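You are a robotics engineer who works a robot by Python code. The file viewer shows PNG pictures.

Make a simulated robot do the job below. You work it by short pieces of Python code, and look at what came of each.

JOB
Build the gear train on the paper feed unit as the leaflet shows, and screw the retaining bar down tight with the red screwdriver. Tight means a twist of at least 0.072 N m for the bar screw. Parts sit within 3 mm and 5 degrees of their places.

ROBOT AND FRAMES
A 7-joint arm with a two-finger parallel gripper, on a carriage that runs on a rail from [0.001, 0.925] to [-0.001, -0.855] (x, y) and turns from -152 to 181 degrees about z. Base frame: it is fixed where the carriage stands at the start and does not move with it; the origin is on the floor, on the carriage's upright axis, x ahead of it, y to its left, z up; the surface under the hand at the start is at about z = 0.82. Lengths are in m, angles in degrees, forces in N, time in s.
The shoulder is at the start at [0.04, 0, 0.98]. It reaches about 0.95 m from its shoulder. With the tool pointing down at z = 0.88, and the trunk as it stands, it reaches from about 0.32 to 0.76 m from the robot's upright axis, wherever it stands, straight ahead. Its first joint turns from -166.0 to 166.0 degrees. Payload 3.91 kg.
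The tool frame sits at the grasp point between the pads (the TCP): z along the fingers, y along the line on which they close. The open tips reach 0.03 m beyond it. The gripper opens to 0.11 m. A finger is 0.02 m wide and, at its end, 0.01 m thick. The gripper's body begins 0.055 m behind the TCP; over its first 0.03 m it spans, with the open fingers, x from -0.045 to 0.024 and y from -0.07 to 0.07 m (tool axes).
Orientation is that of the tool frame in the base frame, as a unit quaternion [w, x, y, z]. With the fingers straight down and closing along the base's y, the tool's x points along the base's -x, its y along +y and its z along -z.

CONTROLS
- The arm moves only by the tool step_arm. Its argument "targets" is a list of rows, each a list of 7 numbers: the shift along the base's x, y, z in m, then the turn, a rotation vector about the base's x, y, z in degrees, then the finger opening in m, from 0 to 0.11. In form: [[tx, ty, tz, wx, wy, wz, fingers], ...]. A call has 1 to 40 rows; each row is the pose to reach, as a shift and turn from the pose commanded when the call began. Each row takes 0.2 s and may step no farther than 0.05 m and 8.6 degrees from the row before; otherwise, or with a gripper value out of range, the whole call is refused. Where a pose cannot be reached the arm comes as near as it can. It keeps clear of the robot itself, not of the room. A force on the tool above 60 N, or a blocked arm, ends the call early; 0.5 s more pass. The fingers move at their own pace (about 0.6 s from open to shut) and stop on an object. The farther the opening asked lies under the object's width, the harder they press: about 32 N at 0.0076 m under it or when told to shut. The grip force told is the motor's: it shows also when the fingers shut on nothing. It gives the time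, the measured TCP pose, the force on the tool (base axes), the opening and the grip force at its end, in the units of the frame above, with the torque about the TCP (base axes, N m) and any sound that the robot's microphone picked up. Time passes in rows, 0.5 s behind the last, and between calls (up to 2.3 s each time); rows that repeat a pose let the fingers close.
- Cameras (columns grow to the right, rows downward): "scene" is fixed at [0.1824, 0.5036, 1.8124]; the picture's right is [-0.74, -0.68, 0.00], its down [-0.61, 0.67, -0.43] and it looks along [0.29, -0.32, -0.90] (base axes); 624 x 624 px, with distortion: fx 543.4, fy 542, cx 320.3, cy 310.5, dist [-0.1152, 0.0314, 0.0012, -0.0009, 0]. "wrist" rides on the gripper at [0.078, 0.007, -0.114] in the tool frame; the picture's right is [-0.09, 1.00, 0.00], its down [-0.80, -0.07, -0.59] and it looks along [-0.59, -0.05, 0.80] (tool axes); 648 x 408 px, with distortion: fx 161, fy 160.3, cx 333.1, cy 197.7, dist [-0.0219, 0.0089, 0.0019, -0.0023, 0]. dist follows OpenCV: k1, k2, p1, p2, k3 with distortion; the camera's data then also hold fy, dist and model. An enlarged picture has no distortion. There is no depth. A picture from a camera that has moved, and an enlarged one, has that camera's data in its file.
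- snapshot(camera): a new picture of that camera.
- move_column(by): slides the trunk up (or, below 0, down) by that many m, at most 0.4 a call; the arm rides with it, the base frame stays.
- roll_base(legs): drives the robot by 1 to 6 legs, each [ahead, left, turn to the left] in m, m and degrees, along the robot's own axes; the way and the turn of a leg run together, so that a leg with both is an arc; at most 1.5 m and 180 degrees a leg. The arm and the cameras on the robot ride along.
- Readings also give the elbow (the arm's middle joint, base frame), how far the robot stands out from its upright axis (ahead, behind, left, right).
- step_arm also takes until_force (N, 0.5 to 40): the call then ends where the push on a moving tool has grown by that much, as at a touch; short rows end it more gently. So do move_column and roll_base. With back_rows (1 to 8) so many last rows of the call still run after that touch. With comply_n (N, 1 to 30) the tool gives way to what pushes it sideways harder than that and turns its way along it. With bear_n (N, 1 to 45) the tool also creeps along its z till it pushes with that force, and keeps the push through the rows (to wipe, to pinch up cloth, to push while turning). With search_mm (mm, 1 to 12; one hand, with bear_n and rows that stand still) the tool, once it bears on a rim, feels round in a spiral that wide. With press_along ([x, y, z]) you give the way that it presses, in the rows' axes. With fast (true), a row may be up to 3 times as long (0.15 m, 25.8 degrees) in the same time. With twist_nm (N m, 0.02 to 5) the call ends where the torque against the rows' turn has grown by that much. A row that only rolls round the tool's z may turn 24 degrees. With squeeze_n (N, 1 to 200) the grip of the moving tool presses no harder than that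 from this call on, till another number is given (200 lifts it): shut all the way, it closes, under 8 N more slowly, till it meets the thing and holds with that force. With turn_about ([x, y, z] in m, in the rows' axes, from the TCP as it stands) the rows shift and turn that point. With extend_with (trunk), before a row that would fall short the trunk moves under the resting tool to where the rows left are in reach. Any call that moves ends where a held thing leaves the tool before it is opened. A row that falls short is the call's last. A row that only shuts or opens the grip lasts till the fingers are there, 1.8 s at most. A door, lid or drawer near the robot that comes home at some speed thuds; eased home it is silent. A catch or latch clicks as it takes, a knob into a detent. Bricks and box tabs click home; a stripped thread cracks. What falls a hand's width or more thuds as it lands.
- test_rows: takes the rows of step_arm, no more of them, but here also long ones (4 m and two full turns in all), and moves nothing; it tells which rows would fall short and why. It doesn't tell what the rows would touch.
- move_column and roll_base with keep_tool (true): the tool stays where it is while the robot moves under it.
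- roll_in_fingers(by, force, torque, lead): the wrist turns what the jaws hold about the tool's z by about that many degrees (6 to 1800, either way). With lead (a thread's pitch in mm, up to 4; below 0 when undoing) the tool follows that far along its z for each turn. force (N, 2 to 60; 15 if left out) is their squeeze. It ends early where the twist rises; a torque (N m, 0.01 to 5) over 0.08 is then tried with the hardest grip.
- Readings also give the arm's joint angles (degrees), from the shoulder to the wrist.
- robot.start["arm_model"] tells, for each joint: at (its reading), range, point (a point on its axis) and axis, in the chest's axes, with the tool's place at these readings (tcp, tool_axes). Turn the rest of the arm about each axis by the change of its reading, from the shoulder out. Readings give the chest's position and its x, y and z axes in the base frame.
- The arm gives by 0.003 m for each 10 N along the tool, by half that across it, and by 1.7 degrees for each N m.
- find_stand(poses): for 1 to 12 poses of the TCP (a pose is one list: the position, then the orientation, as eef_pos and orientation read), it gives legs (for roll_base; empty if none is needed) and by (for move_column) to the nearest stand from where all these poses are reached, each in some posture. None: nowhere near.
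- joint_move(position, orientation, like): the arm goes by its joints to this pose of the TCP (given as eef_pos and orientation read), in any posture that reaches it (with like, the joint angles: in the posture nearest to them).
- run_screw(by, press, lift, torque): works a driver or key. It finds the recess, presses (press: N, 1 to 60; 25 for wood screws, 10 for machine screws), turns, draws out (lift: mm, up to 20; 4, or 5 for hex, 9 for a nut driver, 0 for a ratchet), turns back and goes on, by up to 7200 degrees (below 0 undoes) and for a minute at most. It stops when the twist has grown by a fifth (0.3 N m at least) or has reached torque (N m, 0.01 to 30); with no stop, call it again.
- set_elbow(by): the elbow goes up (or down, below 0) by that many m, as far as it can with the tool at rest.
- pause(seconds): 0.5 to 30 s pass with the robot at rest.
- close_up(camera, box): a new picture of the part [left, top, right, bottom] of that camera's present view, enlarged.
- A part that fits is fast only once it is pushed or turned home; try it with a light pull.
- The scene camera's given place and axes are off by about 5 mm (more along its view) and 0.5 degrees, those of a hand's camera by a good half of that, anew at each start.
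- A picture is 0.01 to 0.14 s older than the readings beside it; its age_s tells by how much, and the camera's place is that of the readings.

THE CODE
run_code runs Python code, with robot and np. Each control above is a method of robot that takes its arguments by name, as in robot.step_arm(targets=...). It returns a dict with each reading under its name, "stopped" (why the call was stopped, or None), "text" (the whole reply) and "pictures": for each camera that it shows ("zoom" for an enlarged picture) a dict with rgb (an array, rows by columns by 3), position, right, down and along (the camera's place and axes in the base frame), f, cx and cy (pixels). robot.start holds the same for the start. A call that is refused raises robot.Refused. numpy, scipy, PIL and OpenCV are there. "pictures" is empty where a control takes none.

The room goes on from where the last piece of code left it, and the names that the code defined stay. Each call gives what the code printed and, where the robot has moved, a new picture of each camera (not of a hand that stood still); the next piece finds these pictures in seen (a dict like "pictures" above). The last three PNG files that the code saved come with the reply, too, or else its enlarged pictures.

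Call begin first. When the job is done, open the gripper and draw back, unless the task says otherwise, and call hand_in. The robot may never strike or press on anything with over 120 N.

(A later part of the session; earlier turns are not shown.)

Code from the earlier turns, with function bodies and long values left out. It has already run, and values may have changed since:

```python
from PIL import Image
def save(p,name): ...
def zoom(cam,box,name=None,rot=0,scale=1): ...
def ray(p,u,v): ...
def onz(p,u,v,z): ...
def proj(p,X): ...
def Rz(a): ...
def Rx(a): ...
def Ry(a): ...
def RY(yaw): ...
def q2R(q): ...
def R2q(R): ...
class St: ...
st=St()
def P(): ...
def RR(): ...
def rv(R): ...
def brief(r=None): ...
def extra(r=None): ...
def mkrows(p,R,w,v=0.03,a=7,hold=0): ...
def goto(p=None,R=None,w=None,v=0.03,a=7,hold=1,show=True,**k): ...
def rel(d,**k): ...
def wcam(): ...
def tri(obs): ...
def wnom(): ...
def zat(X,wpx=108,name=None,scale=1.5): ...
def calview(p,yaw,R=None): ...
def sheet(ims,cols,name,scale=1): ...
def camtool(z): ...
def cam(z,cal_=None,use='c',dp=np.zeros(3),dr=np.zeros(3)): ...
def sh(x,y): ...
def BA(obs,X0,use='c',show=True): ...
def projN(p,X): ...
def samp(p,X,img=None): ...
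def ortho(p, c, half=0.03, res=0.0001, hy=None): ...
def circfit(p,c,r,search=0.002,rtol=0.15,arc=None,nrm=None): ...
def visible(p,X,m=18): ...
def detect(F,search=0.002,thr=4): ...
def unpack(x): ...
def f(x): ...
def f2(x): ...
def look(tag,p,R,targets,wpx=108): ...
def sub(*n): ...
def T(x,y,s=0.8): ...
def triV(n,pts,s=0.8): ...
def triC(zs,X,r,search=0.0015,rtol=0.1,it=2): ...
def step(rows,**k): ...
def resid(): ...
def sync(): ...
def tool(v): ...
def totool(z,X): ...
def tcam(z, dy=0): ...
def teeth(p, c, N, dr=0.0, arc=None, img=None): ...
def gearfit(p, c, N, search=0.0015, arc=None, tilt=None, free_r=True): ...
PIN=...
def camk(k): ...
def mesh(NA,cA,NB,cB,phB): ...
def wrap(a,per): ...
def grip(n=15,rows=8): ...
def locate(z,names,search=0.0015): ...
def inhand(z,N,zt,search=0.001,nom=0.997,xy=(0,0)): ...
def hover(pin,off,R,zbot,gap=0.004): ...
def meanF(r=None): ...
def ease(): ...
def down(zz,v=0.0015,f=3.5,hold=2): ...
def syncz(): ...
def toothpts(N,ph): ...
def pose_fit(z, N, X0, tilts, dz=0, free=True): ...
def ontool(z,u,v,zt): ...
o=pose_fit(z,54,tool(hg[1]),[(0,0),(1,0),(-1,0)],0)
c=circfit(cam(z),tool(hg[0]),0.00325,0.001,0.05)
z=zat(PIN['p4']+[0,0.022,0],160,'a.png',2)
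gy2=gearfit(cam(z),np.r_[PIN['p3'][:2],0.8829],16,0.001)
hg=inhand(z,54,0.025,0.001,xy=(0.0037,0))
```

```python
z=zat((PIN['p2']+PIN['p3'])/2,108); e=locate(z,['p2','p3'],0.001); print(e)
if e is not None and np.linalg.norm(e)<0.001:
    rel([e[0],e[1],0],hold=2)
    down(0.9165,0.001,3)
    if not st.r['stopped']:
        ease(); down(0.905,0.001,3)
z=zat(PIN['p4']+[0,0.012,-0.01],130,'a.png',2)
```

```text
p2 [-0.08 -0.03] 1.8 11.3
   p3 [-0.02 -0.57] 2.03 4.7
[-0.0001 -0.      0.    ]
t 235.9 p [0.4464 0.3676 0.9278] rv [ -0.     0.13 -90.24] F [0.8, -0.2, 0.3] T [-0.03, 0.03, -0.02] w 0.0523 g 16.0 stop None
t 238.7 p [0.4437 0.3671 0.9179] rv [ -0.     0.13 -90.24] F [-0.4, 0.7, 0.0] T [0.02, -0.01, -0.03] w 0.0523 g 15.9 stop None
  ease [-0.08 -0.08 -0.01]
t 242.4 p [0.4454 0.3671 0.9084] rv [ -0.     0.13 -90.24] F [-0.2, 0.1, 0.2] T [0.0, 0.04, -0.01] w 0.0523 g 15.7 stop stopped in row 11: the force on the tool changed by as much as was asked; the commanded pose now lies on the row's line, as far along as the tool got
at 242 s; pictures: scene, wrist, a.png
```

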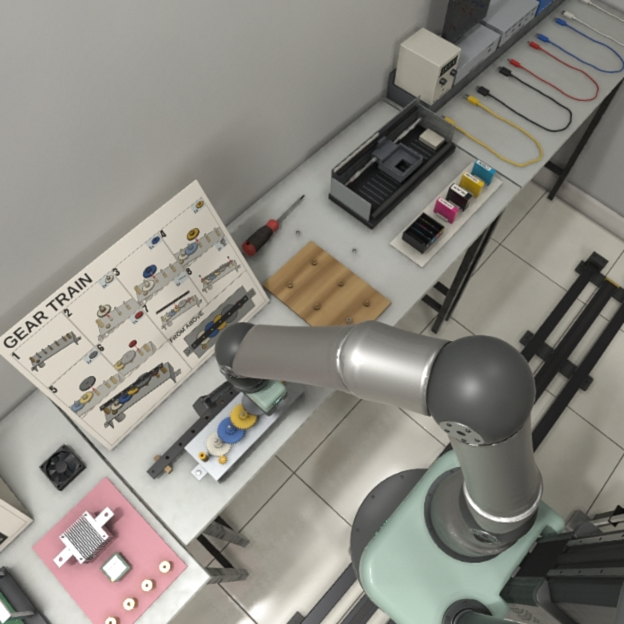

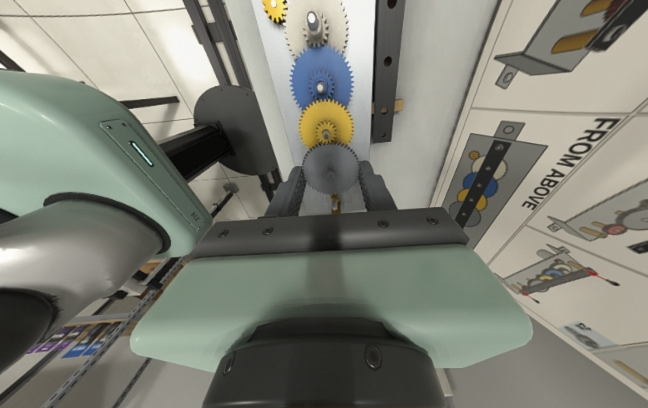

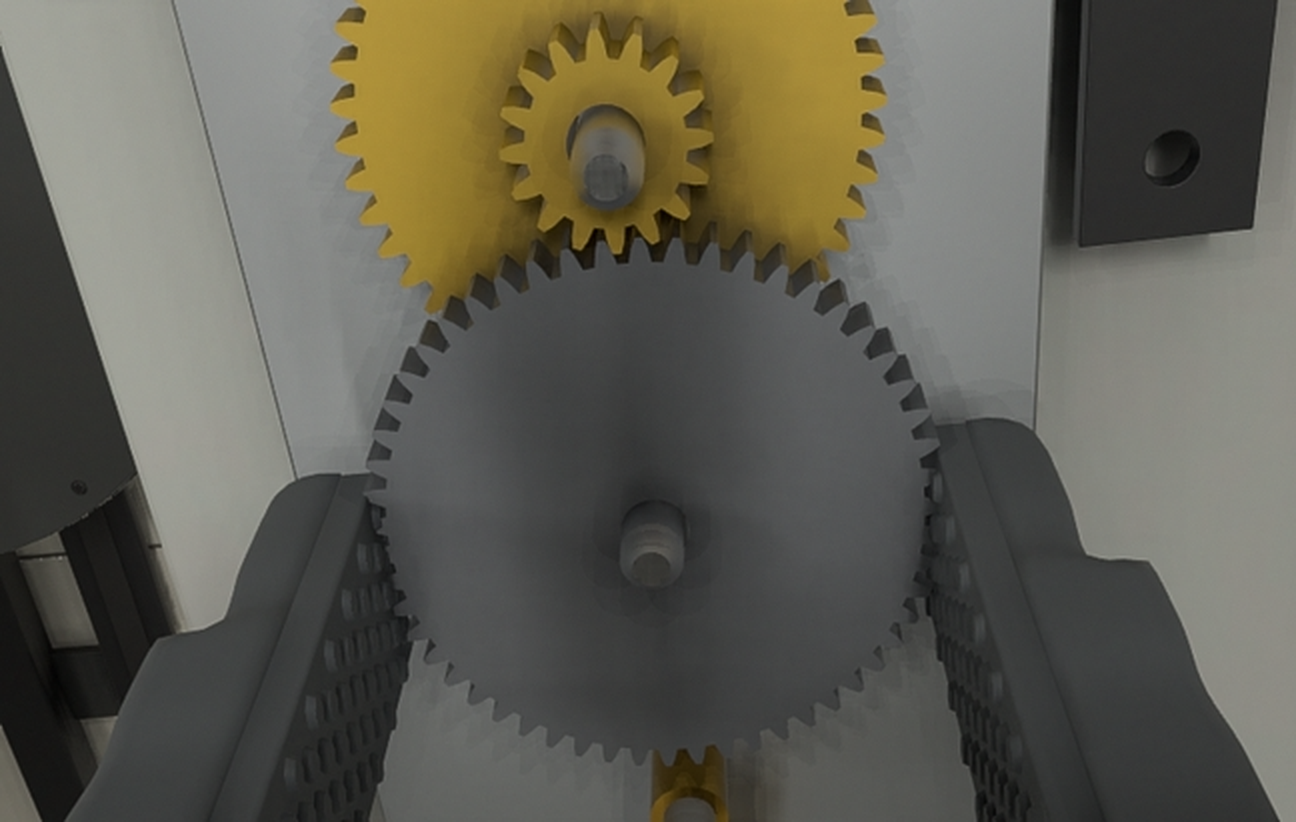

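```python
goto(w=0.066,hold=4)
rel([0,0,0.02],v=0.01,show=False); rel([0,0,0.02],v=0.01,show=False)
goto([0.445,0.345,0.945],RY(-90),show=False); goto([0.445,0.325,0.945],RY(-90),show=False); goto([0.445,0.315,0.945],RY(-90),hold=4)
syncz()
z=zat(PIN['p4']-[0,0.01,0.01],150,'a.png',1.2); print(locate(z,['p3','p4','p5']))
gg=gearfit(cam(z),np.r_[PIN['p4'][:2],0.8829],54,0.001); print(gg)
print('need',mesh(26,PIN['p5'],54,PIN['p4'],gg[1]))
goto([0.478,0.2344,0.945],RY(-90),w=0.040,hold=1)
goto([0.478,0.2344,0.89],RY(-90),v=0.012,hold=4)
z=zat([0.478,0.2344,0.8245],108,'b.png',1.2)
gr=gearfit(cam(z),[0.478,0.2344,0.8245],26,0.002); print(gr)
```

```text
t 243.8 p [0.4454 0.3671 0.9084] rv [ -0.     0.13 -90.24] F [0.4, 0.8, -0.4] T [0.0, -0.02, 0.01] w 0.066 g 0.1 stop None
t 247.9 p [0.4448 0.3146 0.9458] rv [ -0.     0.13 -90.24] F [0.3, -1.0, 0.8] T [0.01, 0.0, 0.01] w 0.066 g 0.1 stop None
syncz 0.18 6
   p4 [-0.2   0.02] 1.8 9.9
   p5 [-0.06  0.11] 1.77 9.3
[-0.0001  0.0001  0.    ]
(array([0.4449, 0.3708, 0.8829]), np.float64(0.7183842524976409), np.float64(1.0053089533602808), np.float64(6.88728038169944))
need 5.290012356098863
t 249.2 p [0.4776 0.2335 0.9466] rv [  0.    -0.13 -89.84] F [-0.3, -0.4, 0.2] T [0.03, -0.05, 0.0] w 0.0418 g 0.0 stop None
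t 251.1 p [0.4777 0.2333 0.8909] rv [  0.     0.13 -89.84] F [0.4, -0.1, 0.1] T [0.01, 0.02, -0.03] w 0.0395 g 0.0 stop None
(array([0.4779, 0.2345, 0.8245]), np.float64(5.963391336719813), np.float64(0.9939520189096551), np.float64(6.500150565435139))
at 251 s; pictures: scene, wrist, a.png, b.png
```

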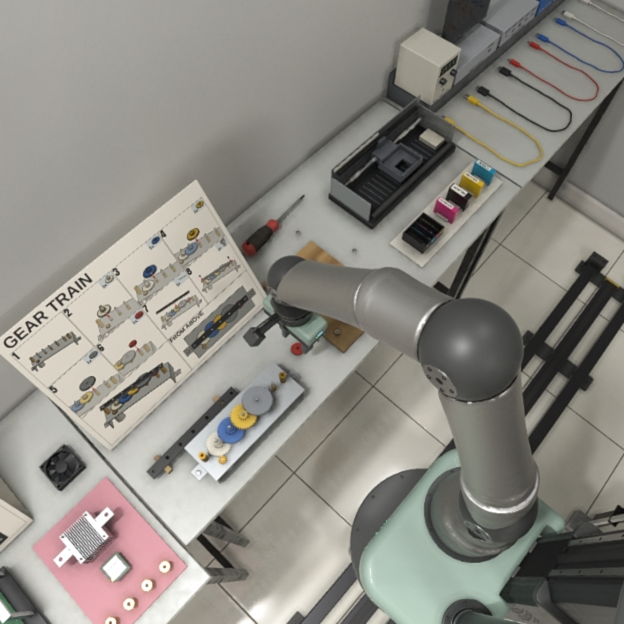

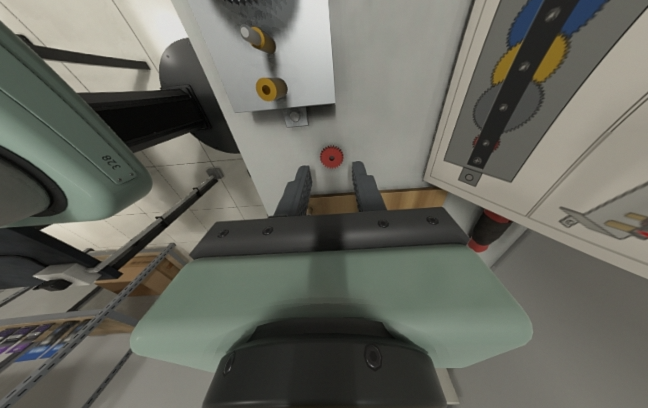

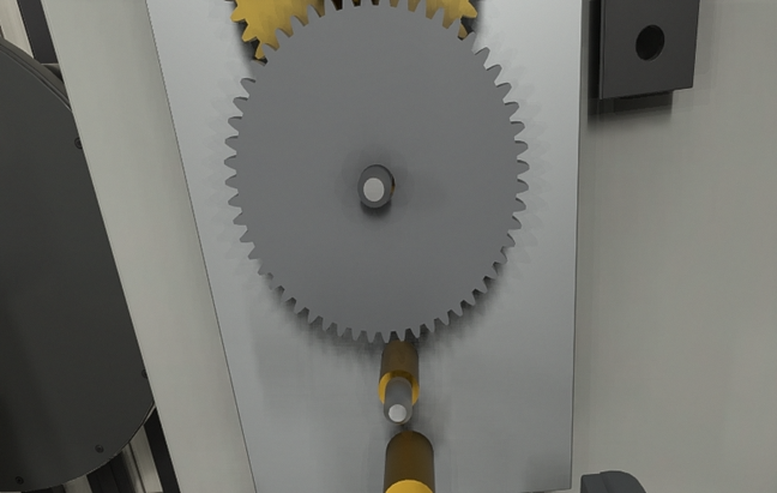

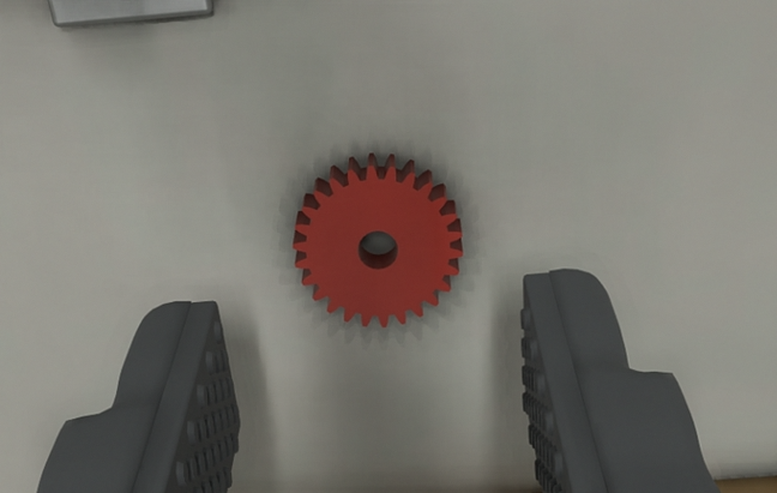

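```python
goto([0.4779,0.2345,0.857],v=0.006,hold=1,until_force=3)
down(0.846,0.0008,2.5)
rel([0,0,0.0007],hold=2)
grip(15)
rel([0,0,0.02],v=0.005)
goto([0.465,0.25,0.94],hold=4); syncz()
z=zat(tool([0,0,0.027]),108,'a.png',1.5)
hr=inhand(z,26,0.025,0.001)
o=pose_fit(z,26,tool(hr[1]),[(0,0),(1,0),(-1,0)],0); print(o,totool(z,o[0])*1000)
```

```text
t 253.0 p [0.4792 0.2354 0.8577] rv [  0.     0.   -89.84] F [0.3, -0.5, -0.1] T [0.01, 0.0, 0.01] w 0.0395 g 0.0 stop None
t 256.0 p [0.478  0.2352 0.8504] rv [  0.     0.13 -89.84] F [0.2, -0.3, -0.3] T [-0.01, 0.04, -0.01] w 0.0395 g 0.1 stop stopped in row 12: the force on the tool changed by as much as was asked; the commanded pose now lies on the row's line, as far along as the tool got
t 256.6 p [0.4782 0.2351 0.8505] rv [  0.     0.13 -89.84] F [0.6, 0.2, -0.3] T [-0.02, 0.04, -0.02] w 0.0395 g 0.1 stop None
t 259.2 p [0.4781 0.2351 0.8505] rv [  0.     0.13 -89.84] F [0.5, 0.1, 0.4] T [0.0, 0.02, -0.01] w 0.0236 g 15.2 stop None
t 260.7 p [0.4783 0.2355 0.87  ] rv [  0.     0.13 -89.84] F [-0.3, 0.9, -0.7] T [-0.01, -0.03, -0.02] w 0.0236 g 15.7 stop None
t 262.2 p [0.4654 0.2499 0.9383] rv [  0.     0.13 -89.84] F [-0.2, 0.2, 0.1] T [0.02, 0.01, 0.03] w 0.0236 g 15.4 stop None
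syncz -1.0 4
inhand level [ 0.0571 -0.1136 25.    ] scale 0.9883 -> by size [-0.5972 -0.1874 26.2099] phase 6.46 score 4.3
(array([0.4648, 0.2492, 0.9124]), array([ 0.0996, -0.0539]), np.float64(6.4792906245759), np.float64(4.241032218137874)) [-0.7821 -0.2054 26.5505]
at 262 s; pictures: scene, wrist, a.png
```

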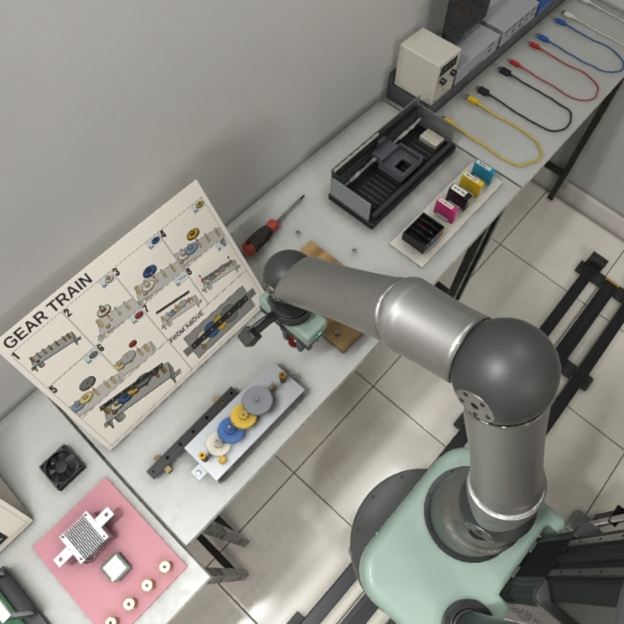

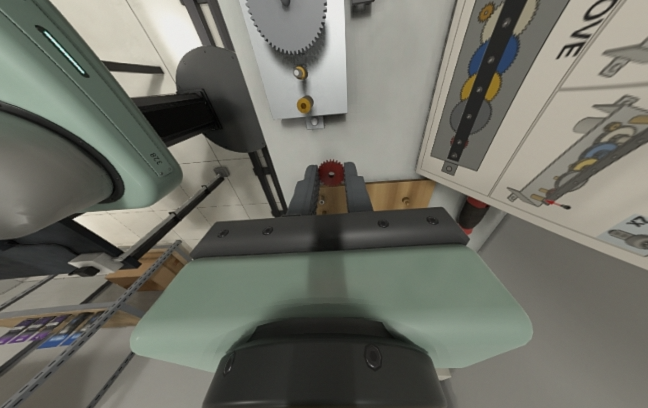

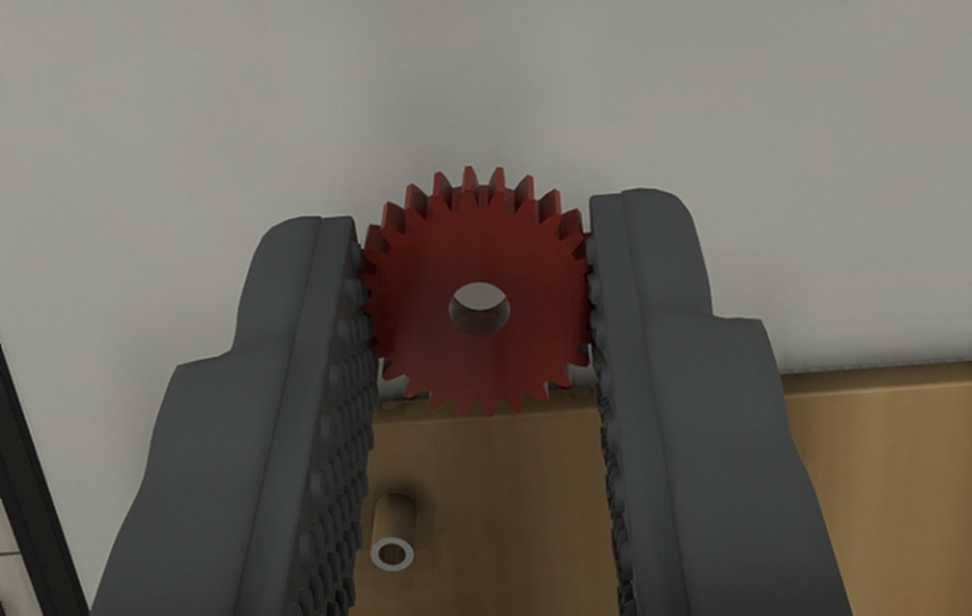

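```python
hover('p5',(-0.00015,-0.00013),RY(-91.2),0.031)
z=zat(PIN['p5']+[0,0.03,-0.005],170,'a.png',2)
print(locate(z,['p3','p4']))
gg=gearfit(cam(z),np.r_[PIN['p4'][:2],0.8829],54,0.001); print(gg)
print('need',mesh(26,PIN['p5'],54,PIN['p4'],gg[1]))
hr=inhand(z,26,0.0254,0.001); resid()
```

```text
t 263.4 p [0.4463 0.3318 0.9446] rv [ -0.    -0.   -91.13] F [0.4, 0.4, -0.2] T [0.01, 0.03, 0.01] w 0.0236 g 15.8 stop None
t 265.3 p [0.4469 0.3299 0.9281] rv [ -0.    -0.   -91.13] F [-0.7, -0.1, -0.4] T [-0.04, 0.05, 0.0] w 0.0236 g 15.7 stop None
   p4 [-0.58  0.46] 1.83 3.7
None
(array([0.4444, 0.3709, 0.8829]), np.float64(0.3858690123388383), np.float64(1.0044268953830042), np.float64(6.257812024438569))
need 5.980620931813327
inhand level [-0.1791 -0.1444 25.4   ] scale 0.9927 -> by size [-0.5032 -0.181  25.9992] phase 5.31 score 4.6
resid n 6 [0.74 0.22 0.02 0.05 0.05 0.13] sd [0.61 0.77 0.57 0.04 0.04 0.05]
at 265 s; pictures: scene, wrist, a.png
```

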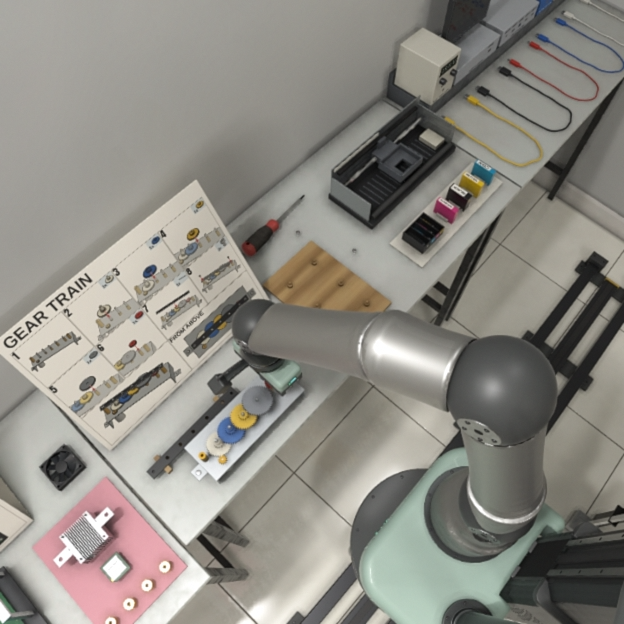

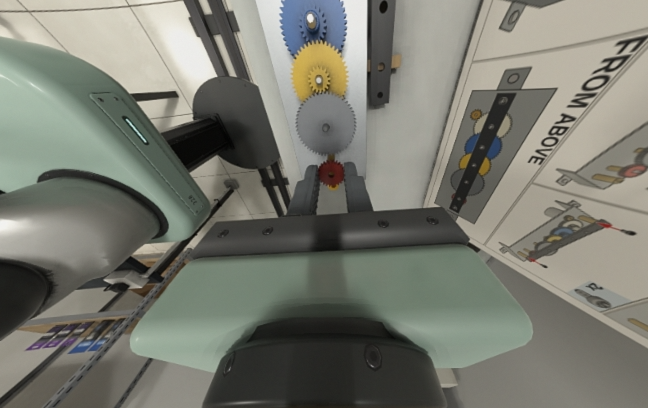

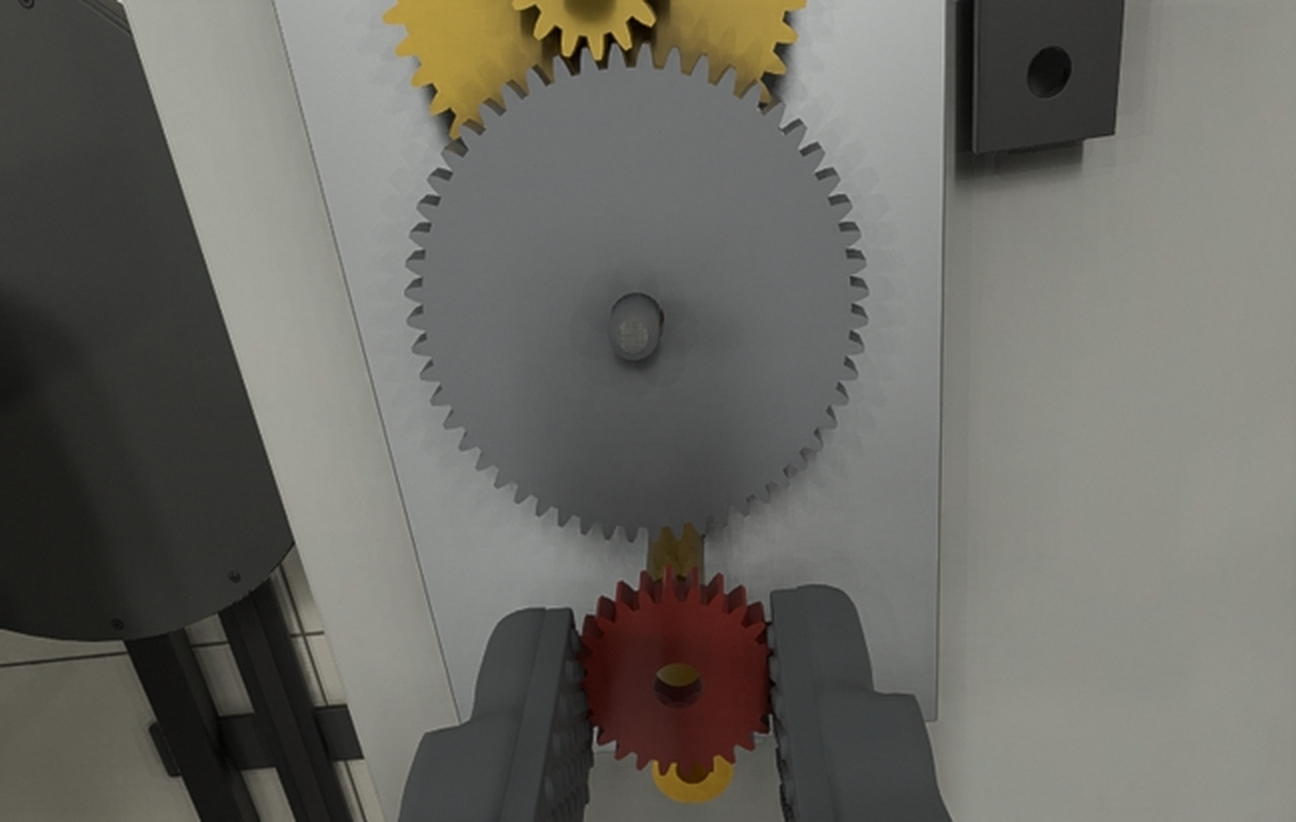

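```python
goto(st.cp+[-0.0005,0.0002,0],RY(-90.7),hold=3)
down(0.9167,0.001,3)
if not st.r['stopped']:
    ease(); down(0.905,0.001,3)
z=zat(PIN['p5']+[0,0.012,-0.01],120,'a.png',1.5)
```

```text
t 266.2 p [0.4446 0.3307 0.9283] rv [ -0.    -0.   -90.81] F [0.2, 0.0, 0.9] T [0.03, -0.01, 0.0] w 0.0236 g 15.7 stop None
t 269.0 p [0.4452 0.3314 0.918 ] rv [ -0.    -0.   -90.81] F [0.5, -1.0, -0.6] T [-0.04, 0.0, -0.01] w 0.0236 g 15.7 stop None
  ease [0.   0.18 0.01]
t 272.6 p [0.4453 0.3314 0.9089] rv [ -0.    -0.   -90.81] F [-0.9, -0.9, 1.2] T [0.0, 0.03, -0.03] w 0.0236 g 15.4 stop stopped in row 10: the force on the tool changed by as much as was asked; the commanded pose now lies on the row's line, as far along as the tool got
at 273 s; pictures: scene, wrist, a.png
```

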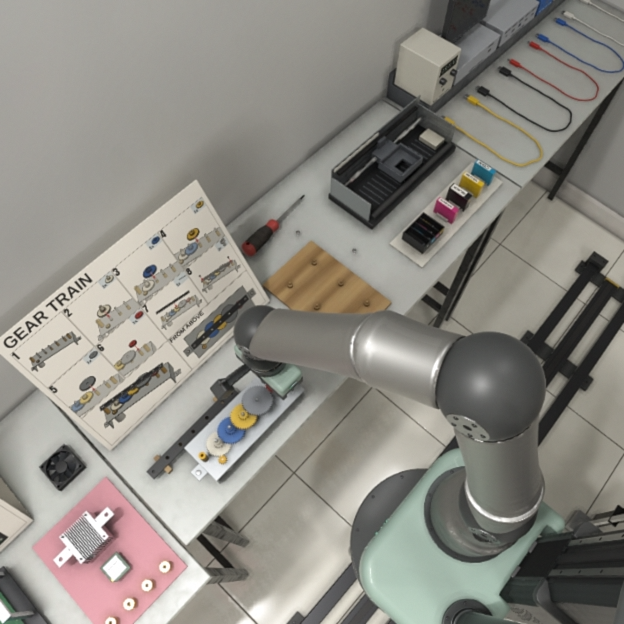

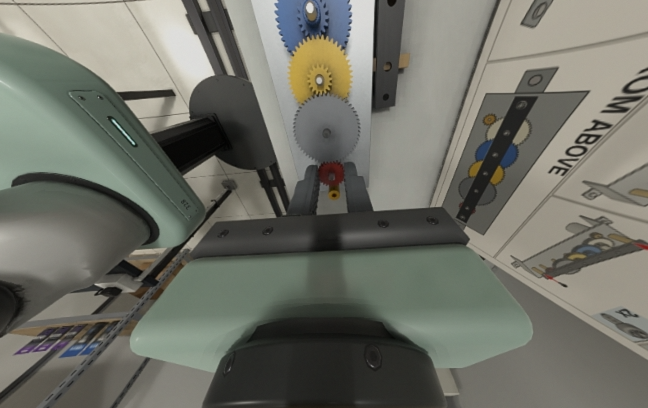

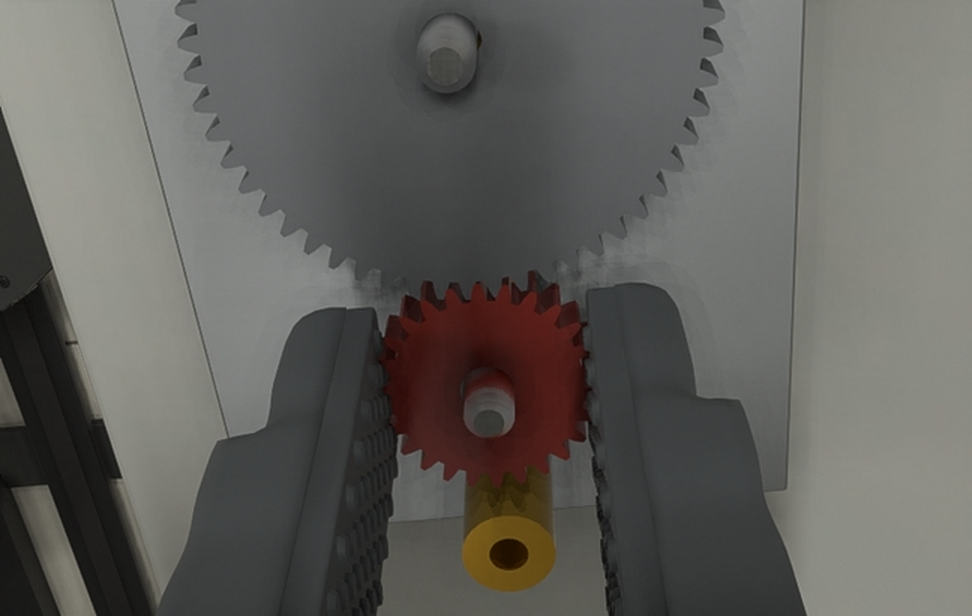

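```python
goto(w=0.036,hold=4)
rel([0,0,0.02],v=0.01,show=False); rel([0,0,0.02],v=0.01,show=False)
goto([0.47,0.36,0.95],RY(-45),show=False); goto([0.49,0.41,0.96],RY(0),hold=4)
z=zat([0.445,0.405,0.88],220,'a.png',2)
goto([0.50,0.50,0.95],RY(90),w=0.028,show=False)
goto([0.5025,0.533,0.925],RY(90),hold=4); syncz()
def barholes(z,guess,search=0.002):
    out={}
    for n,X in guess.items():
        p=cam(z)
        if not visible(p,X,20): continue
        c,rr,sc=circfit(p,X,0.0035 if n not in 'LR' else 0.0029,search,0.12); out[n]=c; print('  ',n,c*1000,round(rr*1000,2),round(sc,1))
    return out
BY={n:PIN[n][1]-PIN['p3'][1] for n in PIN}
gB={n:np.array([0.5031-0.017*BY[n],0.490+BY[n],0.835]) for n in PIN}
z=zat([0.503,0.51,0.835],200,'b.png',2); hs=barholes(z,gB)
```

```text
t 273.9 p [0.4452 0.3314 0.9089] rv [ -0.    -0.   -90.81] F [0.1, 0.4, 0.5] T [0.01, -0.01, -0.02] w 0.0355 g 0.1 stop None
t 279.9 p [0.4912 0.4101 0.9602] rv [-0.23  0.   -0.11] F [-0.8, -0.1, 0.2] T [0.02, -0.02, -0.02] w 0.0355 g 0.0 stop None
t 284.2 p [0.5036 0.5327 0.9259] rv [-0.38  0.25 90.16] F [0.8, 0.2, -0.3] T [0.02, 0.01, 0.01] w 0.0283 g 0.0 stop None
syncz 0.49 7
   L [502.1694 585.388  835.    ] 2.06 6.2
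   p1 [502.5471 551.342  835.    ] 2.53 5.1
   p2 [503.0278 519.3761 835.    ] 2.54 4.2
   p3 [503.5633 487.3973 835.    ] 2.54 2.1
   p4 [504.0923 452.8041 835.    ] 2.54 2.1
at 284 s; pictures: scene, wrist, a.png, b.png
```

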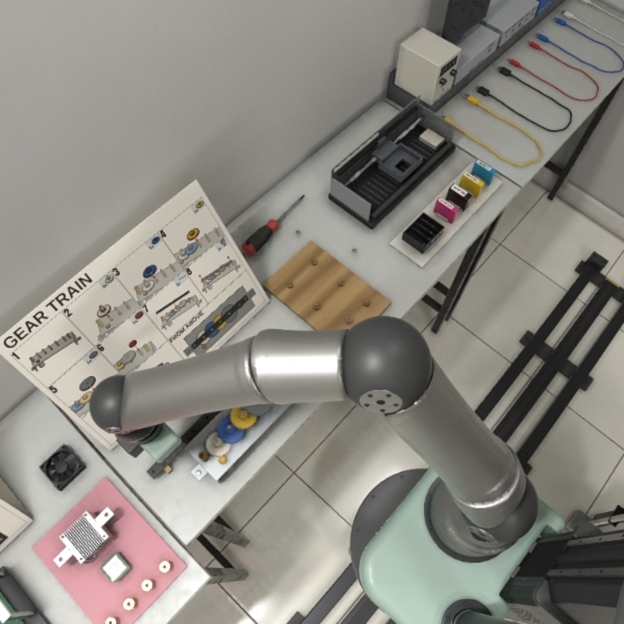

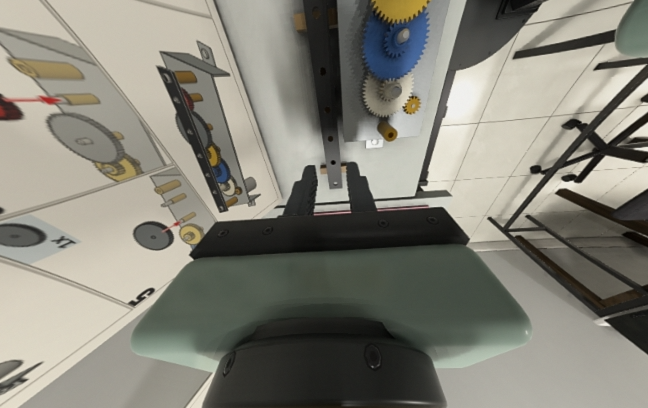

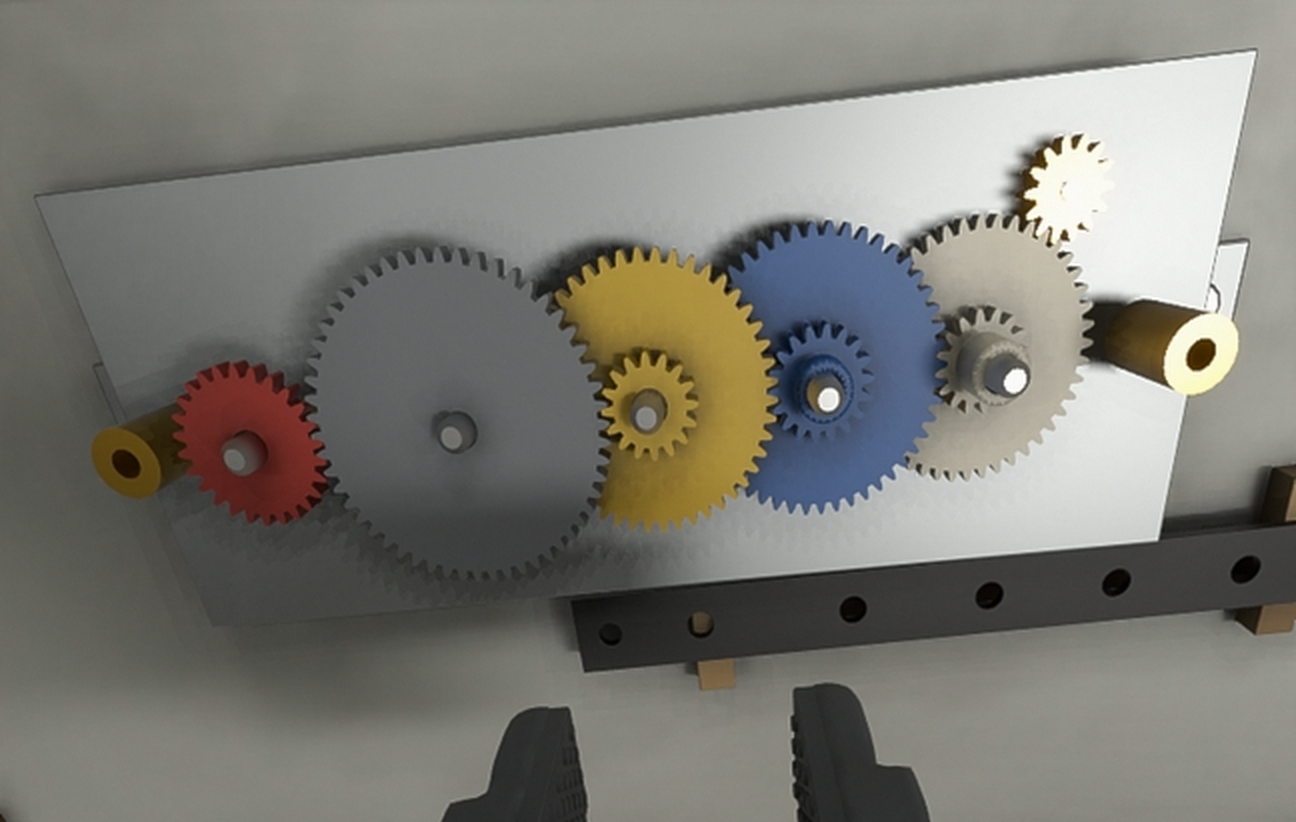

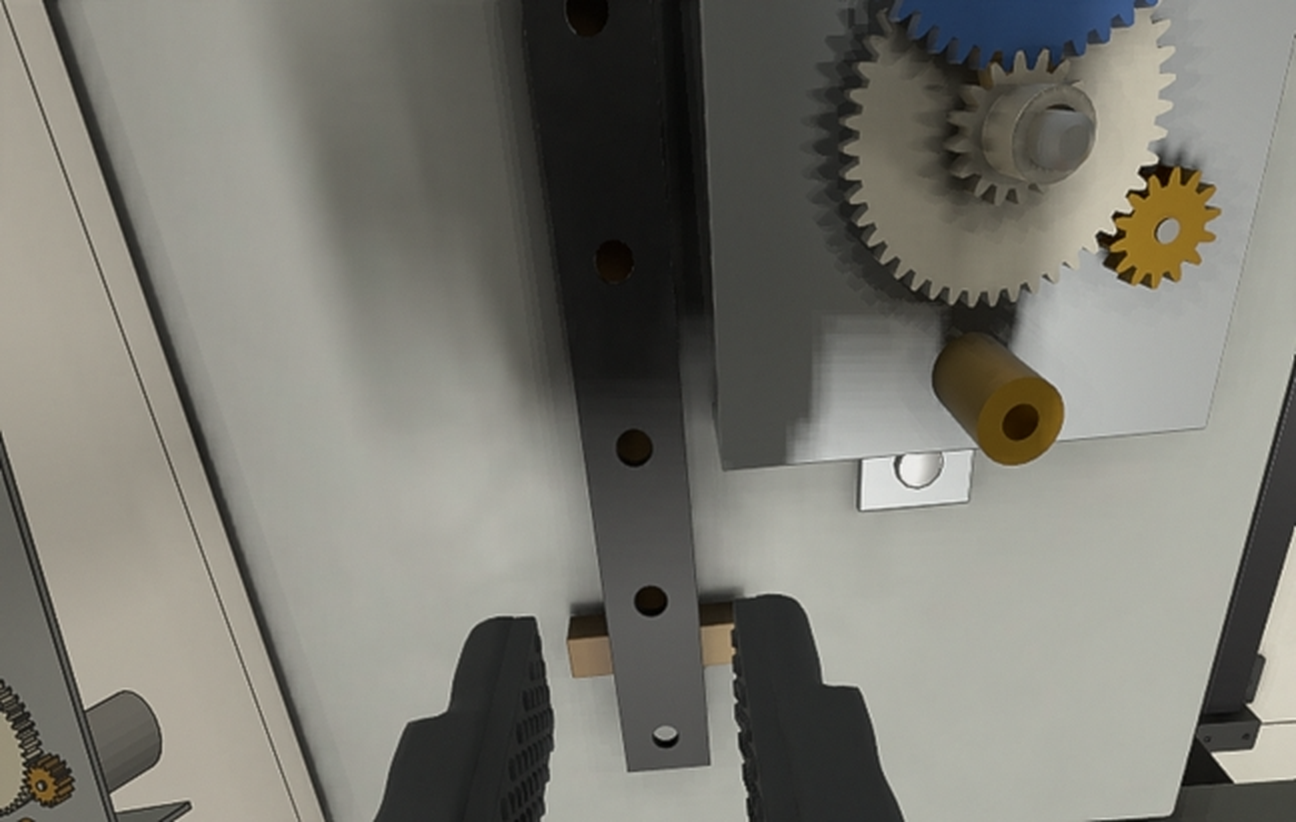

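```python
im=ortho(cam(z),[0.503,0.525,0.835],0.025,0.00012,0.08); im=np.clip((im/255.)**0.6*255,0,255).astype(np.uint8); Image.fromarray(im).save('a.png')
print(locate(z,['L','p1']))
gB={n:np.array([0.5031-0.017*BY[n],0.488+BY[n],0.835]) for n in PIN}
hs=barholes(z,gB,0.003)
```

```text
L [0.1  0.26] 6.15 9.4
   p1 [-0.41  0.44] 2.07 5.4
[-0.0002  0.0004  0.    ]
   L [502.1215 583.6406 835.    ] 3.02 8.5
   p1 [502.5295 549.6363 835.    ] 3.5 10.2
   p2 [502.8601 517.6912 835.    ] 3.56 7.8
   p3 [503.1401 485.3483 835.    ] 3.16 4.0
at 284 s; pictures: a.png
```

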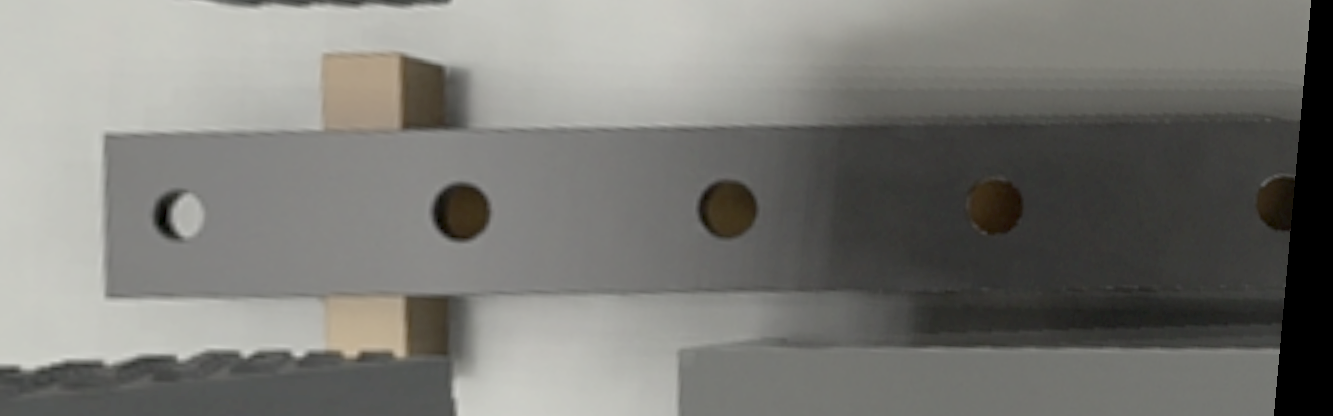

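```python
goto([0.5027,0.5335,0.90],RY(90.6),w=0.028,v=0.008,hold=1)
down(0.8585,0.003,3,hold=4)
z=zat([0.503,0.525,0.835],200,'a.png',2)
gB={n:np.array([0.5032-0.012*BY[n],0.4856+BY[n],0.835]) for n in PIN}
hs=barholes(z,gB,0.0015)
```

```text
t 285.4 p [0.5034 0.5318 0.901 ] rv [-0.26 -0.38 90.81] F [-1.6, 0.5, 0.2] T [-0.03, -0.02, 0.0] w 0.0283 g 0.0 stop None
t 289.2 p [0.5023 0.5332 0.8574] rv [-0.26 -0.26 90.81] F [0.0, -0.4, -0.6] T [0.04, 0.03, 0.01] w 0.0283 g 0.2 stop None
   L [502.3274 581.9379 835.    ] 2.1 6.7
   p1 [502.8051 549.3065 835.    ] 3.5 7.6
   p2 [503.1447 517.3575 835.    ] 3.46 3.9
   p3 [503.5284 485.0564 835.    ] 3.13 3.7
at 289 s; pictures: scene, wrist, a.png
```

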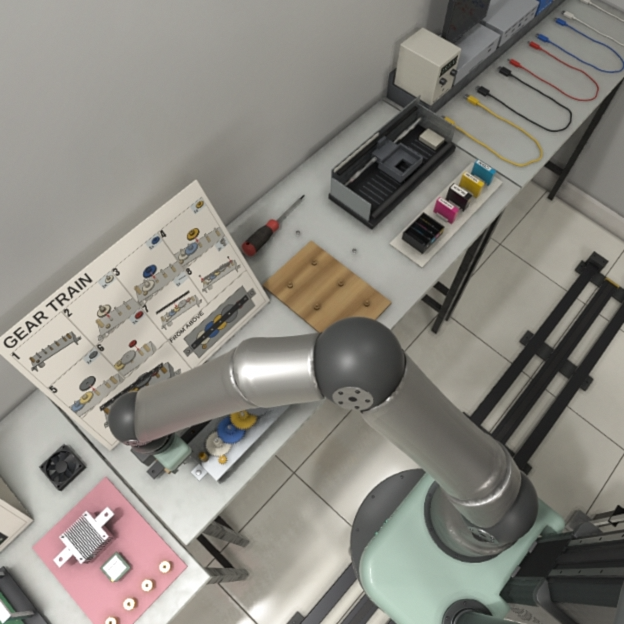

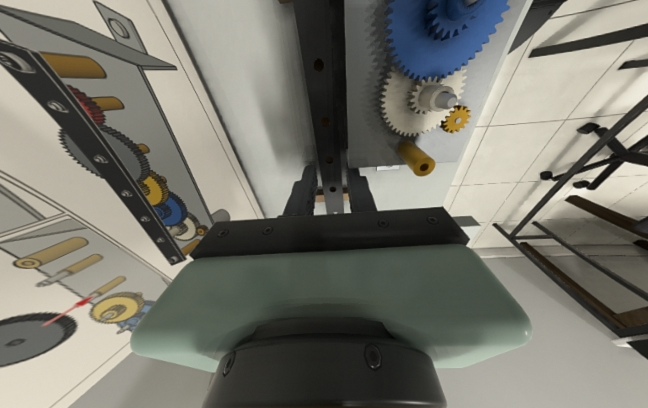

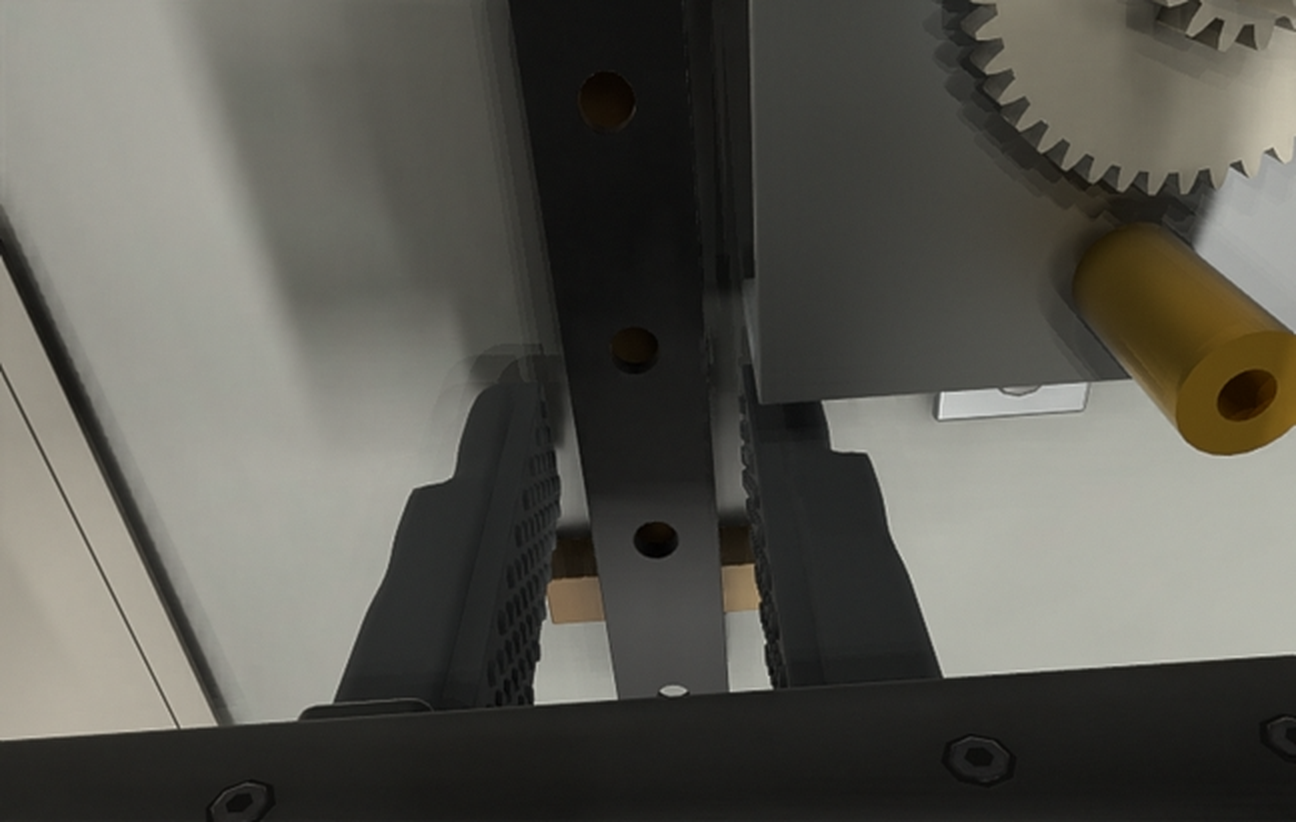

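```python
rel([0.0003,0,0],hold=1,show=False)
grip(35)
rel([0,0,0.006],v=0.0015,hold=4,until_force=5); extra()
z=zat([0.503,0.525,0.841],200,'a.png',2)
gB={n:np.array([0.5035-0.012*BY[n],0.4854+BY[n],0.841]) for n in PIN if n!='L'}
hs=barholes(z,gB,0.0015)
z2=zat([0.503,0.45,0.841],200,'b.png',1); hs=barholes(z2,gB,0.0015)
```

```text
t 291.7 p [0.5023 0.5332 0.8574] rv [-0.26 -0.26 90.81] F [0.0, 0.3, 0.4] T [0.02, -0.02, 0.0] w 0.0189 g 31.7 stop None
t 293.7 p [0.504  0.533  0.8644] rv [-0.26 -0.38 90.81] F [0.6, 0.2, -0.2] T [-0.01, 0.02, -0.01] w 0.0189 g 31.8 stop None
  | mean force: [0.03, -0.17, -0.06]
  | joint angles: [-11.0, 36.1, 26.8, 97.5, -20.1, 51.0, -44.4]
  | joints allow a turn about the tool's z of: [280.0, -160.0]
   p1 [502.9304 549.3919 841.    ] 3.5 7.4
   p2 [503.5723 517.3713 841.    ] 3.5 3.1
   p3 [503.8014 484.9909 841.    ] 3.12 4.1
   p3 [503.8273 485.0999 841.    ] 3.12 4.6
   p4 [504.3291 450.4827 841.    ] 3.22 6.3
at 294 s; pictures: scene, wrist, a.png, b.png
```

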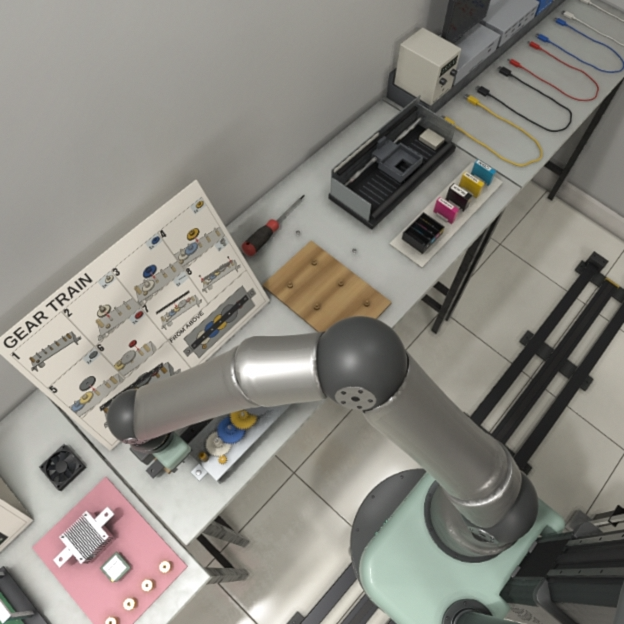

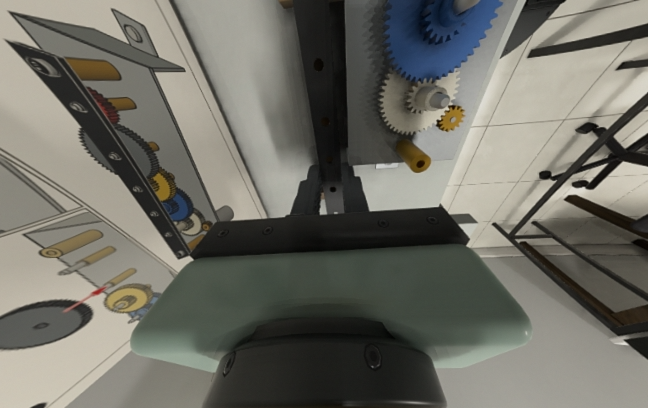

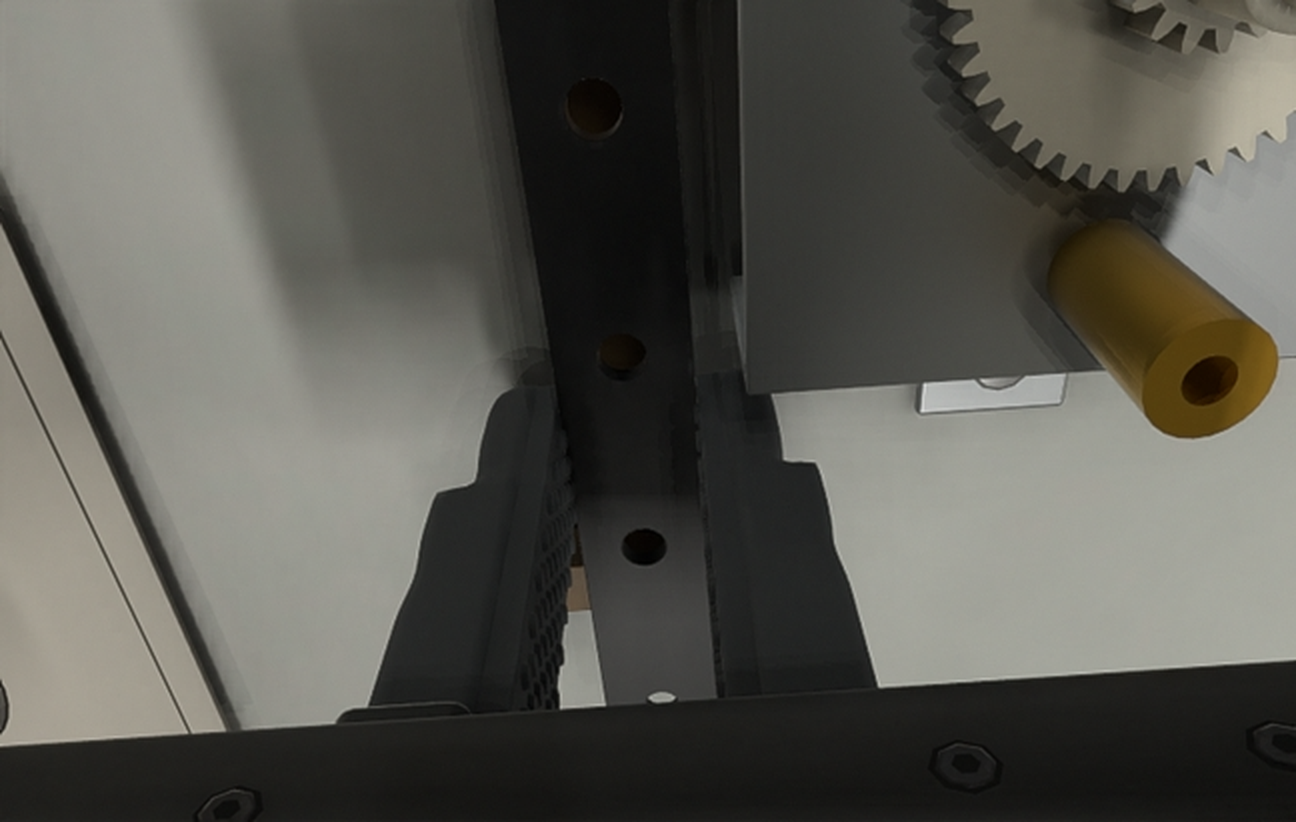

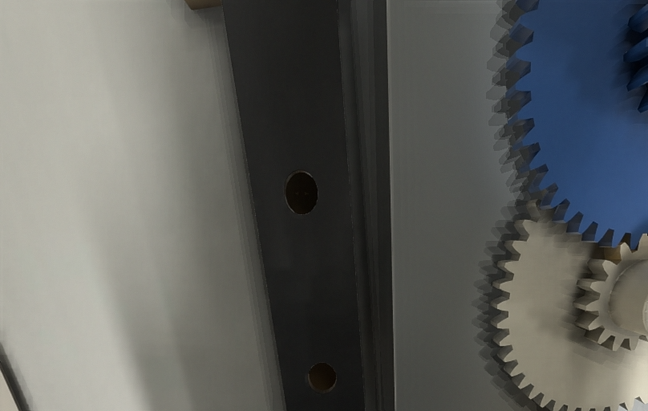

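```python
rel([0.008,0,0.004],v=0.003,until_force=4)
rel([0.004,0,0.03],v=0.006,until_force=4)
goto([0.525,0.50,0.94],RY(90),v=0.01,a=2,hold=4)
HT={n:np.array([0.0481-BY[n],0,0.0235]) for n in PIN}   # tool frame guesses
za=zat(tool([0.01,0,0.0235]),200); zb=zat(tool([0.075,0,0.0235]),200)
def gam(im): return np.clip((im/255.)**0.6*255,0,255).astype(np.uint8)
sheet([gam(ortho(cam(z),tool([0.035,0,0.0235]),0.02,0.00012,0.085)) for z in(za,zb)],1,'a.png')
for z in (za,zb):
    hs=barholes(z,{n:tool(HT[n]) for n in ['p1','p2','p3','p4','p5']},0.0015)
    print({n:totool(z,c)*1000 for n,c in hs.items()})
```

```text
t 295.0 p [0.5112 0.5334 0.8688] rv [-0.26 -0.38 90.81] F [-0.5, -0.4, 0.5] T [0.01, -0.02, -0.03] w 0.0189 g 32.0 stop None
t 296.6 p [0.5145 0.533  0.8988] rv [-0.13 -0.38 90.65] F [0.0, -0.2, -0.2] T [-0.01, 0.0, -0.01] w 0.0189 g 31.9 stop None
t 298.7 p [0.5249 0.4995 0.9415] rv [-0.13  0.25 90.24] F [0.3, -0.2, -0.2] T [-0.01, 0.0, 0.01] w 0.0189 g 31.6 stop None
   p1 [525.135  515.8284 916.5   ] 3.55 9.2
   p2 [525.1851 483.0287 916.5   ] 2.98 11.3
   p3 [525.2171 451.4909 916.5   ] 3.26 8.4
{'p1': array([-15.8284,  -0.135 ,  23.5   ]), 'p2': array([16.9713, -0.1851, 23.5   ]), 'p3': array([48.5091, -0.2171, 23.5   ])}
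   p3 [525.2454 451.4908 916.5   ] 3.26 8.5
   p4 [525.436  416.8979 916.5   ] 3.46 8.7
{'p3': array([48.5092, -0.2454, 23.5   ]), 'p4': array([83.1021, -0.436 , 23.5   ])}
at 299 s; pictures: scene, wrist, a.png
```

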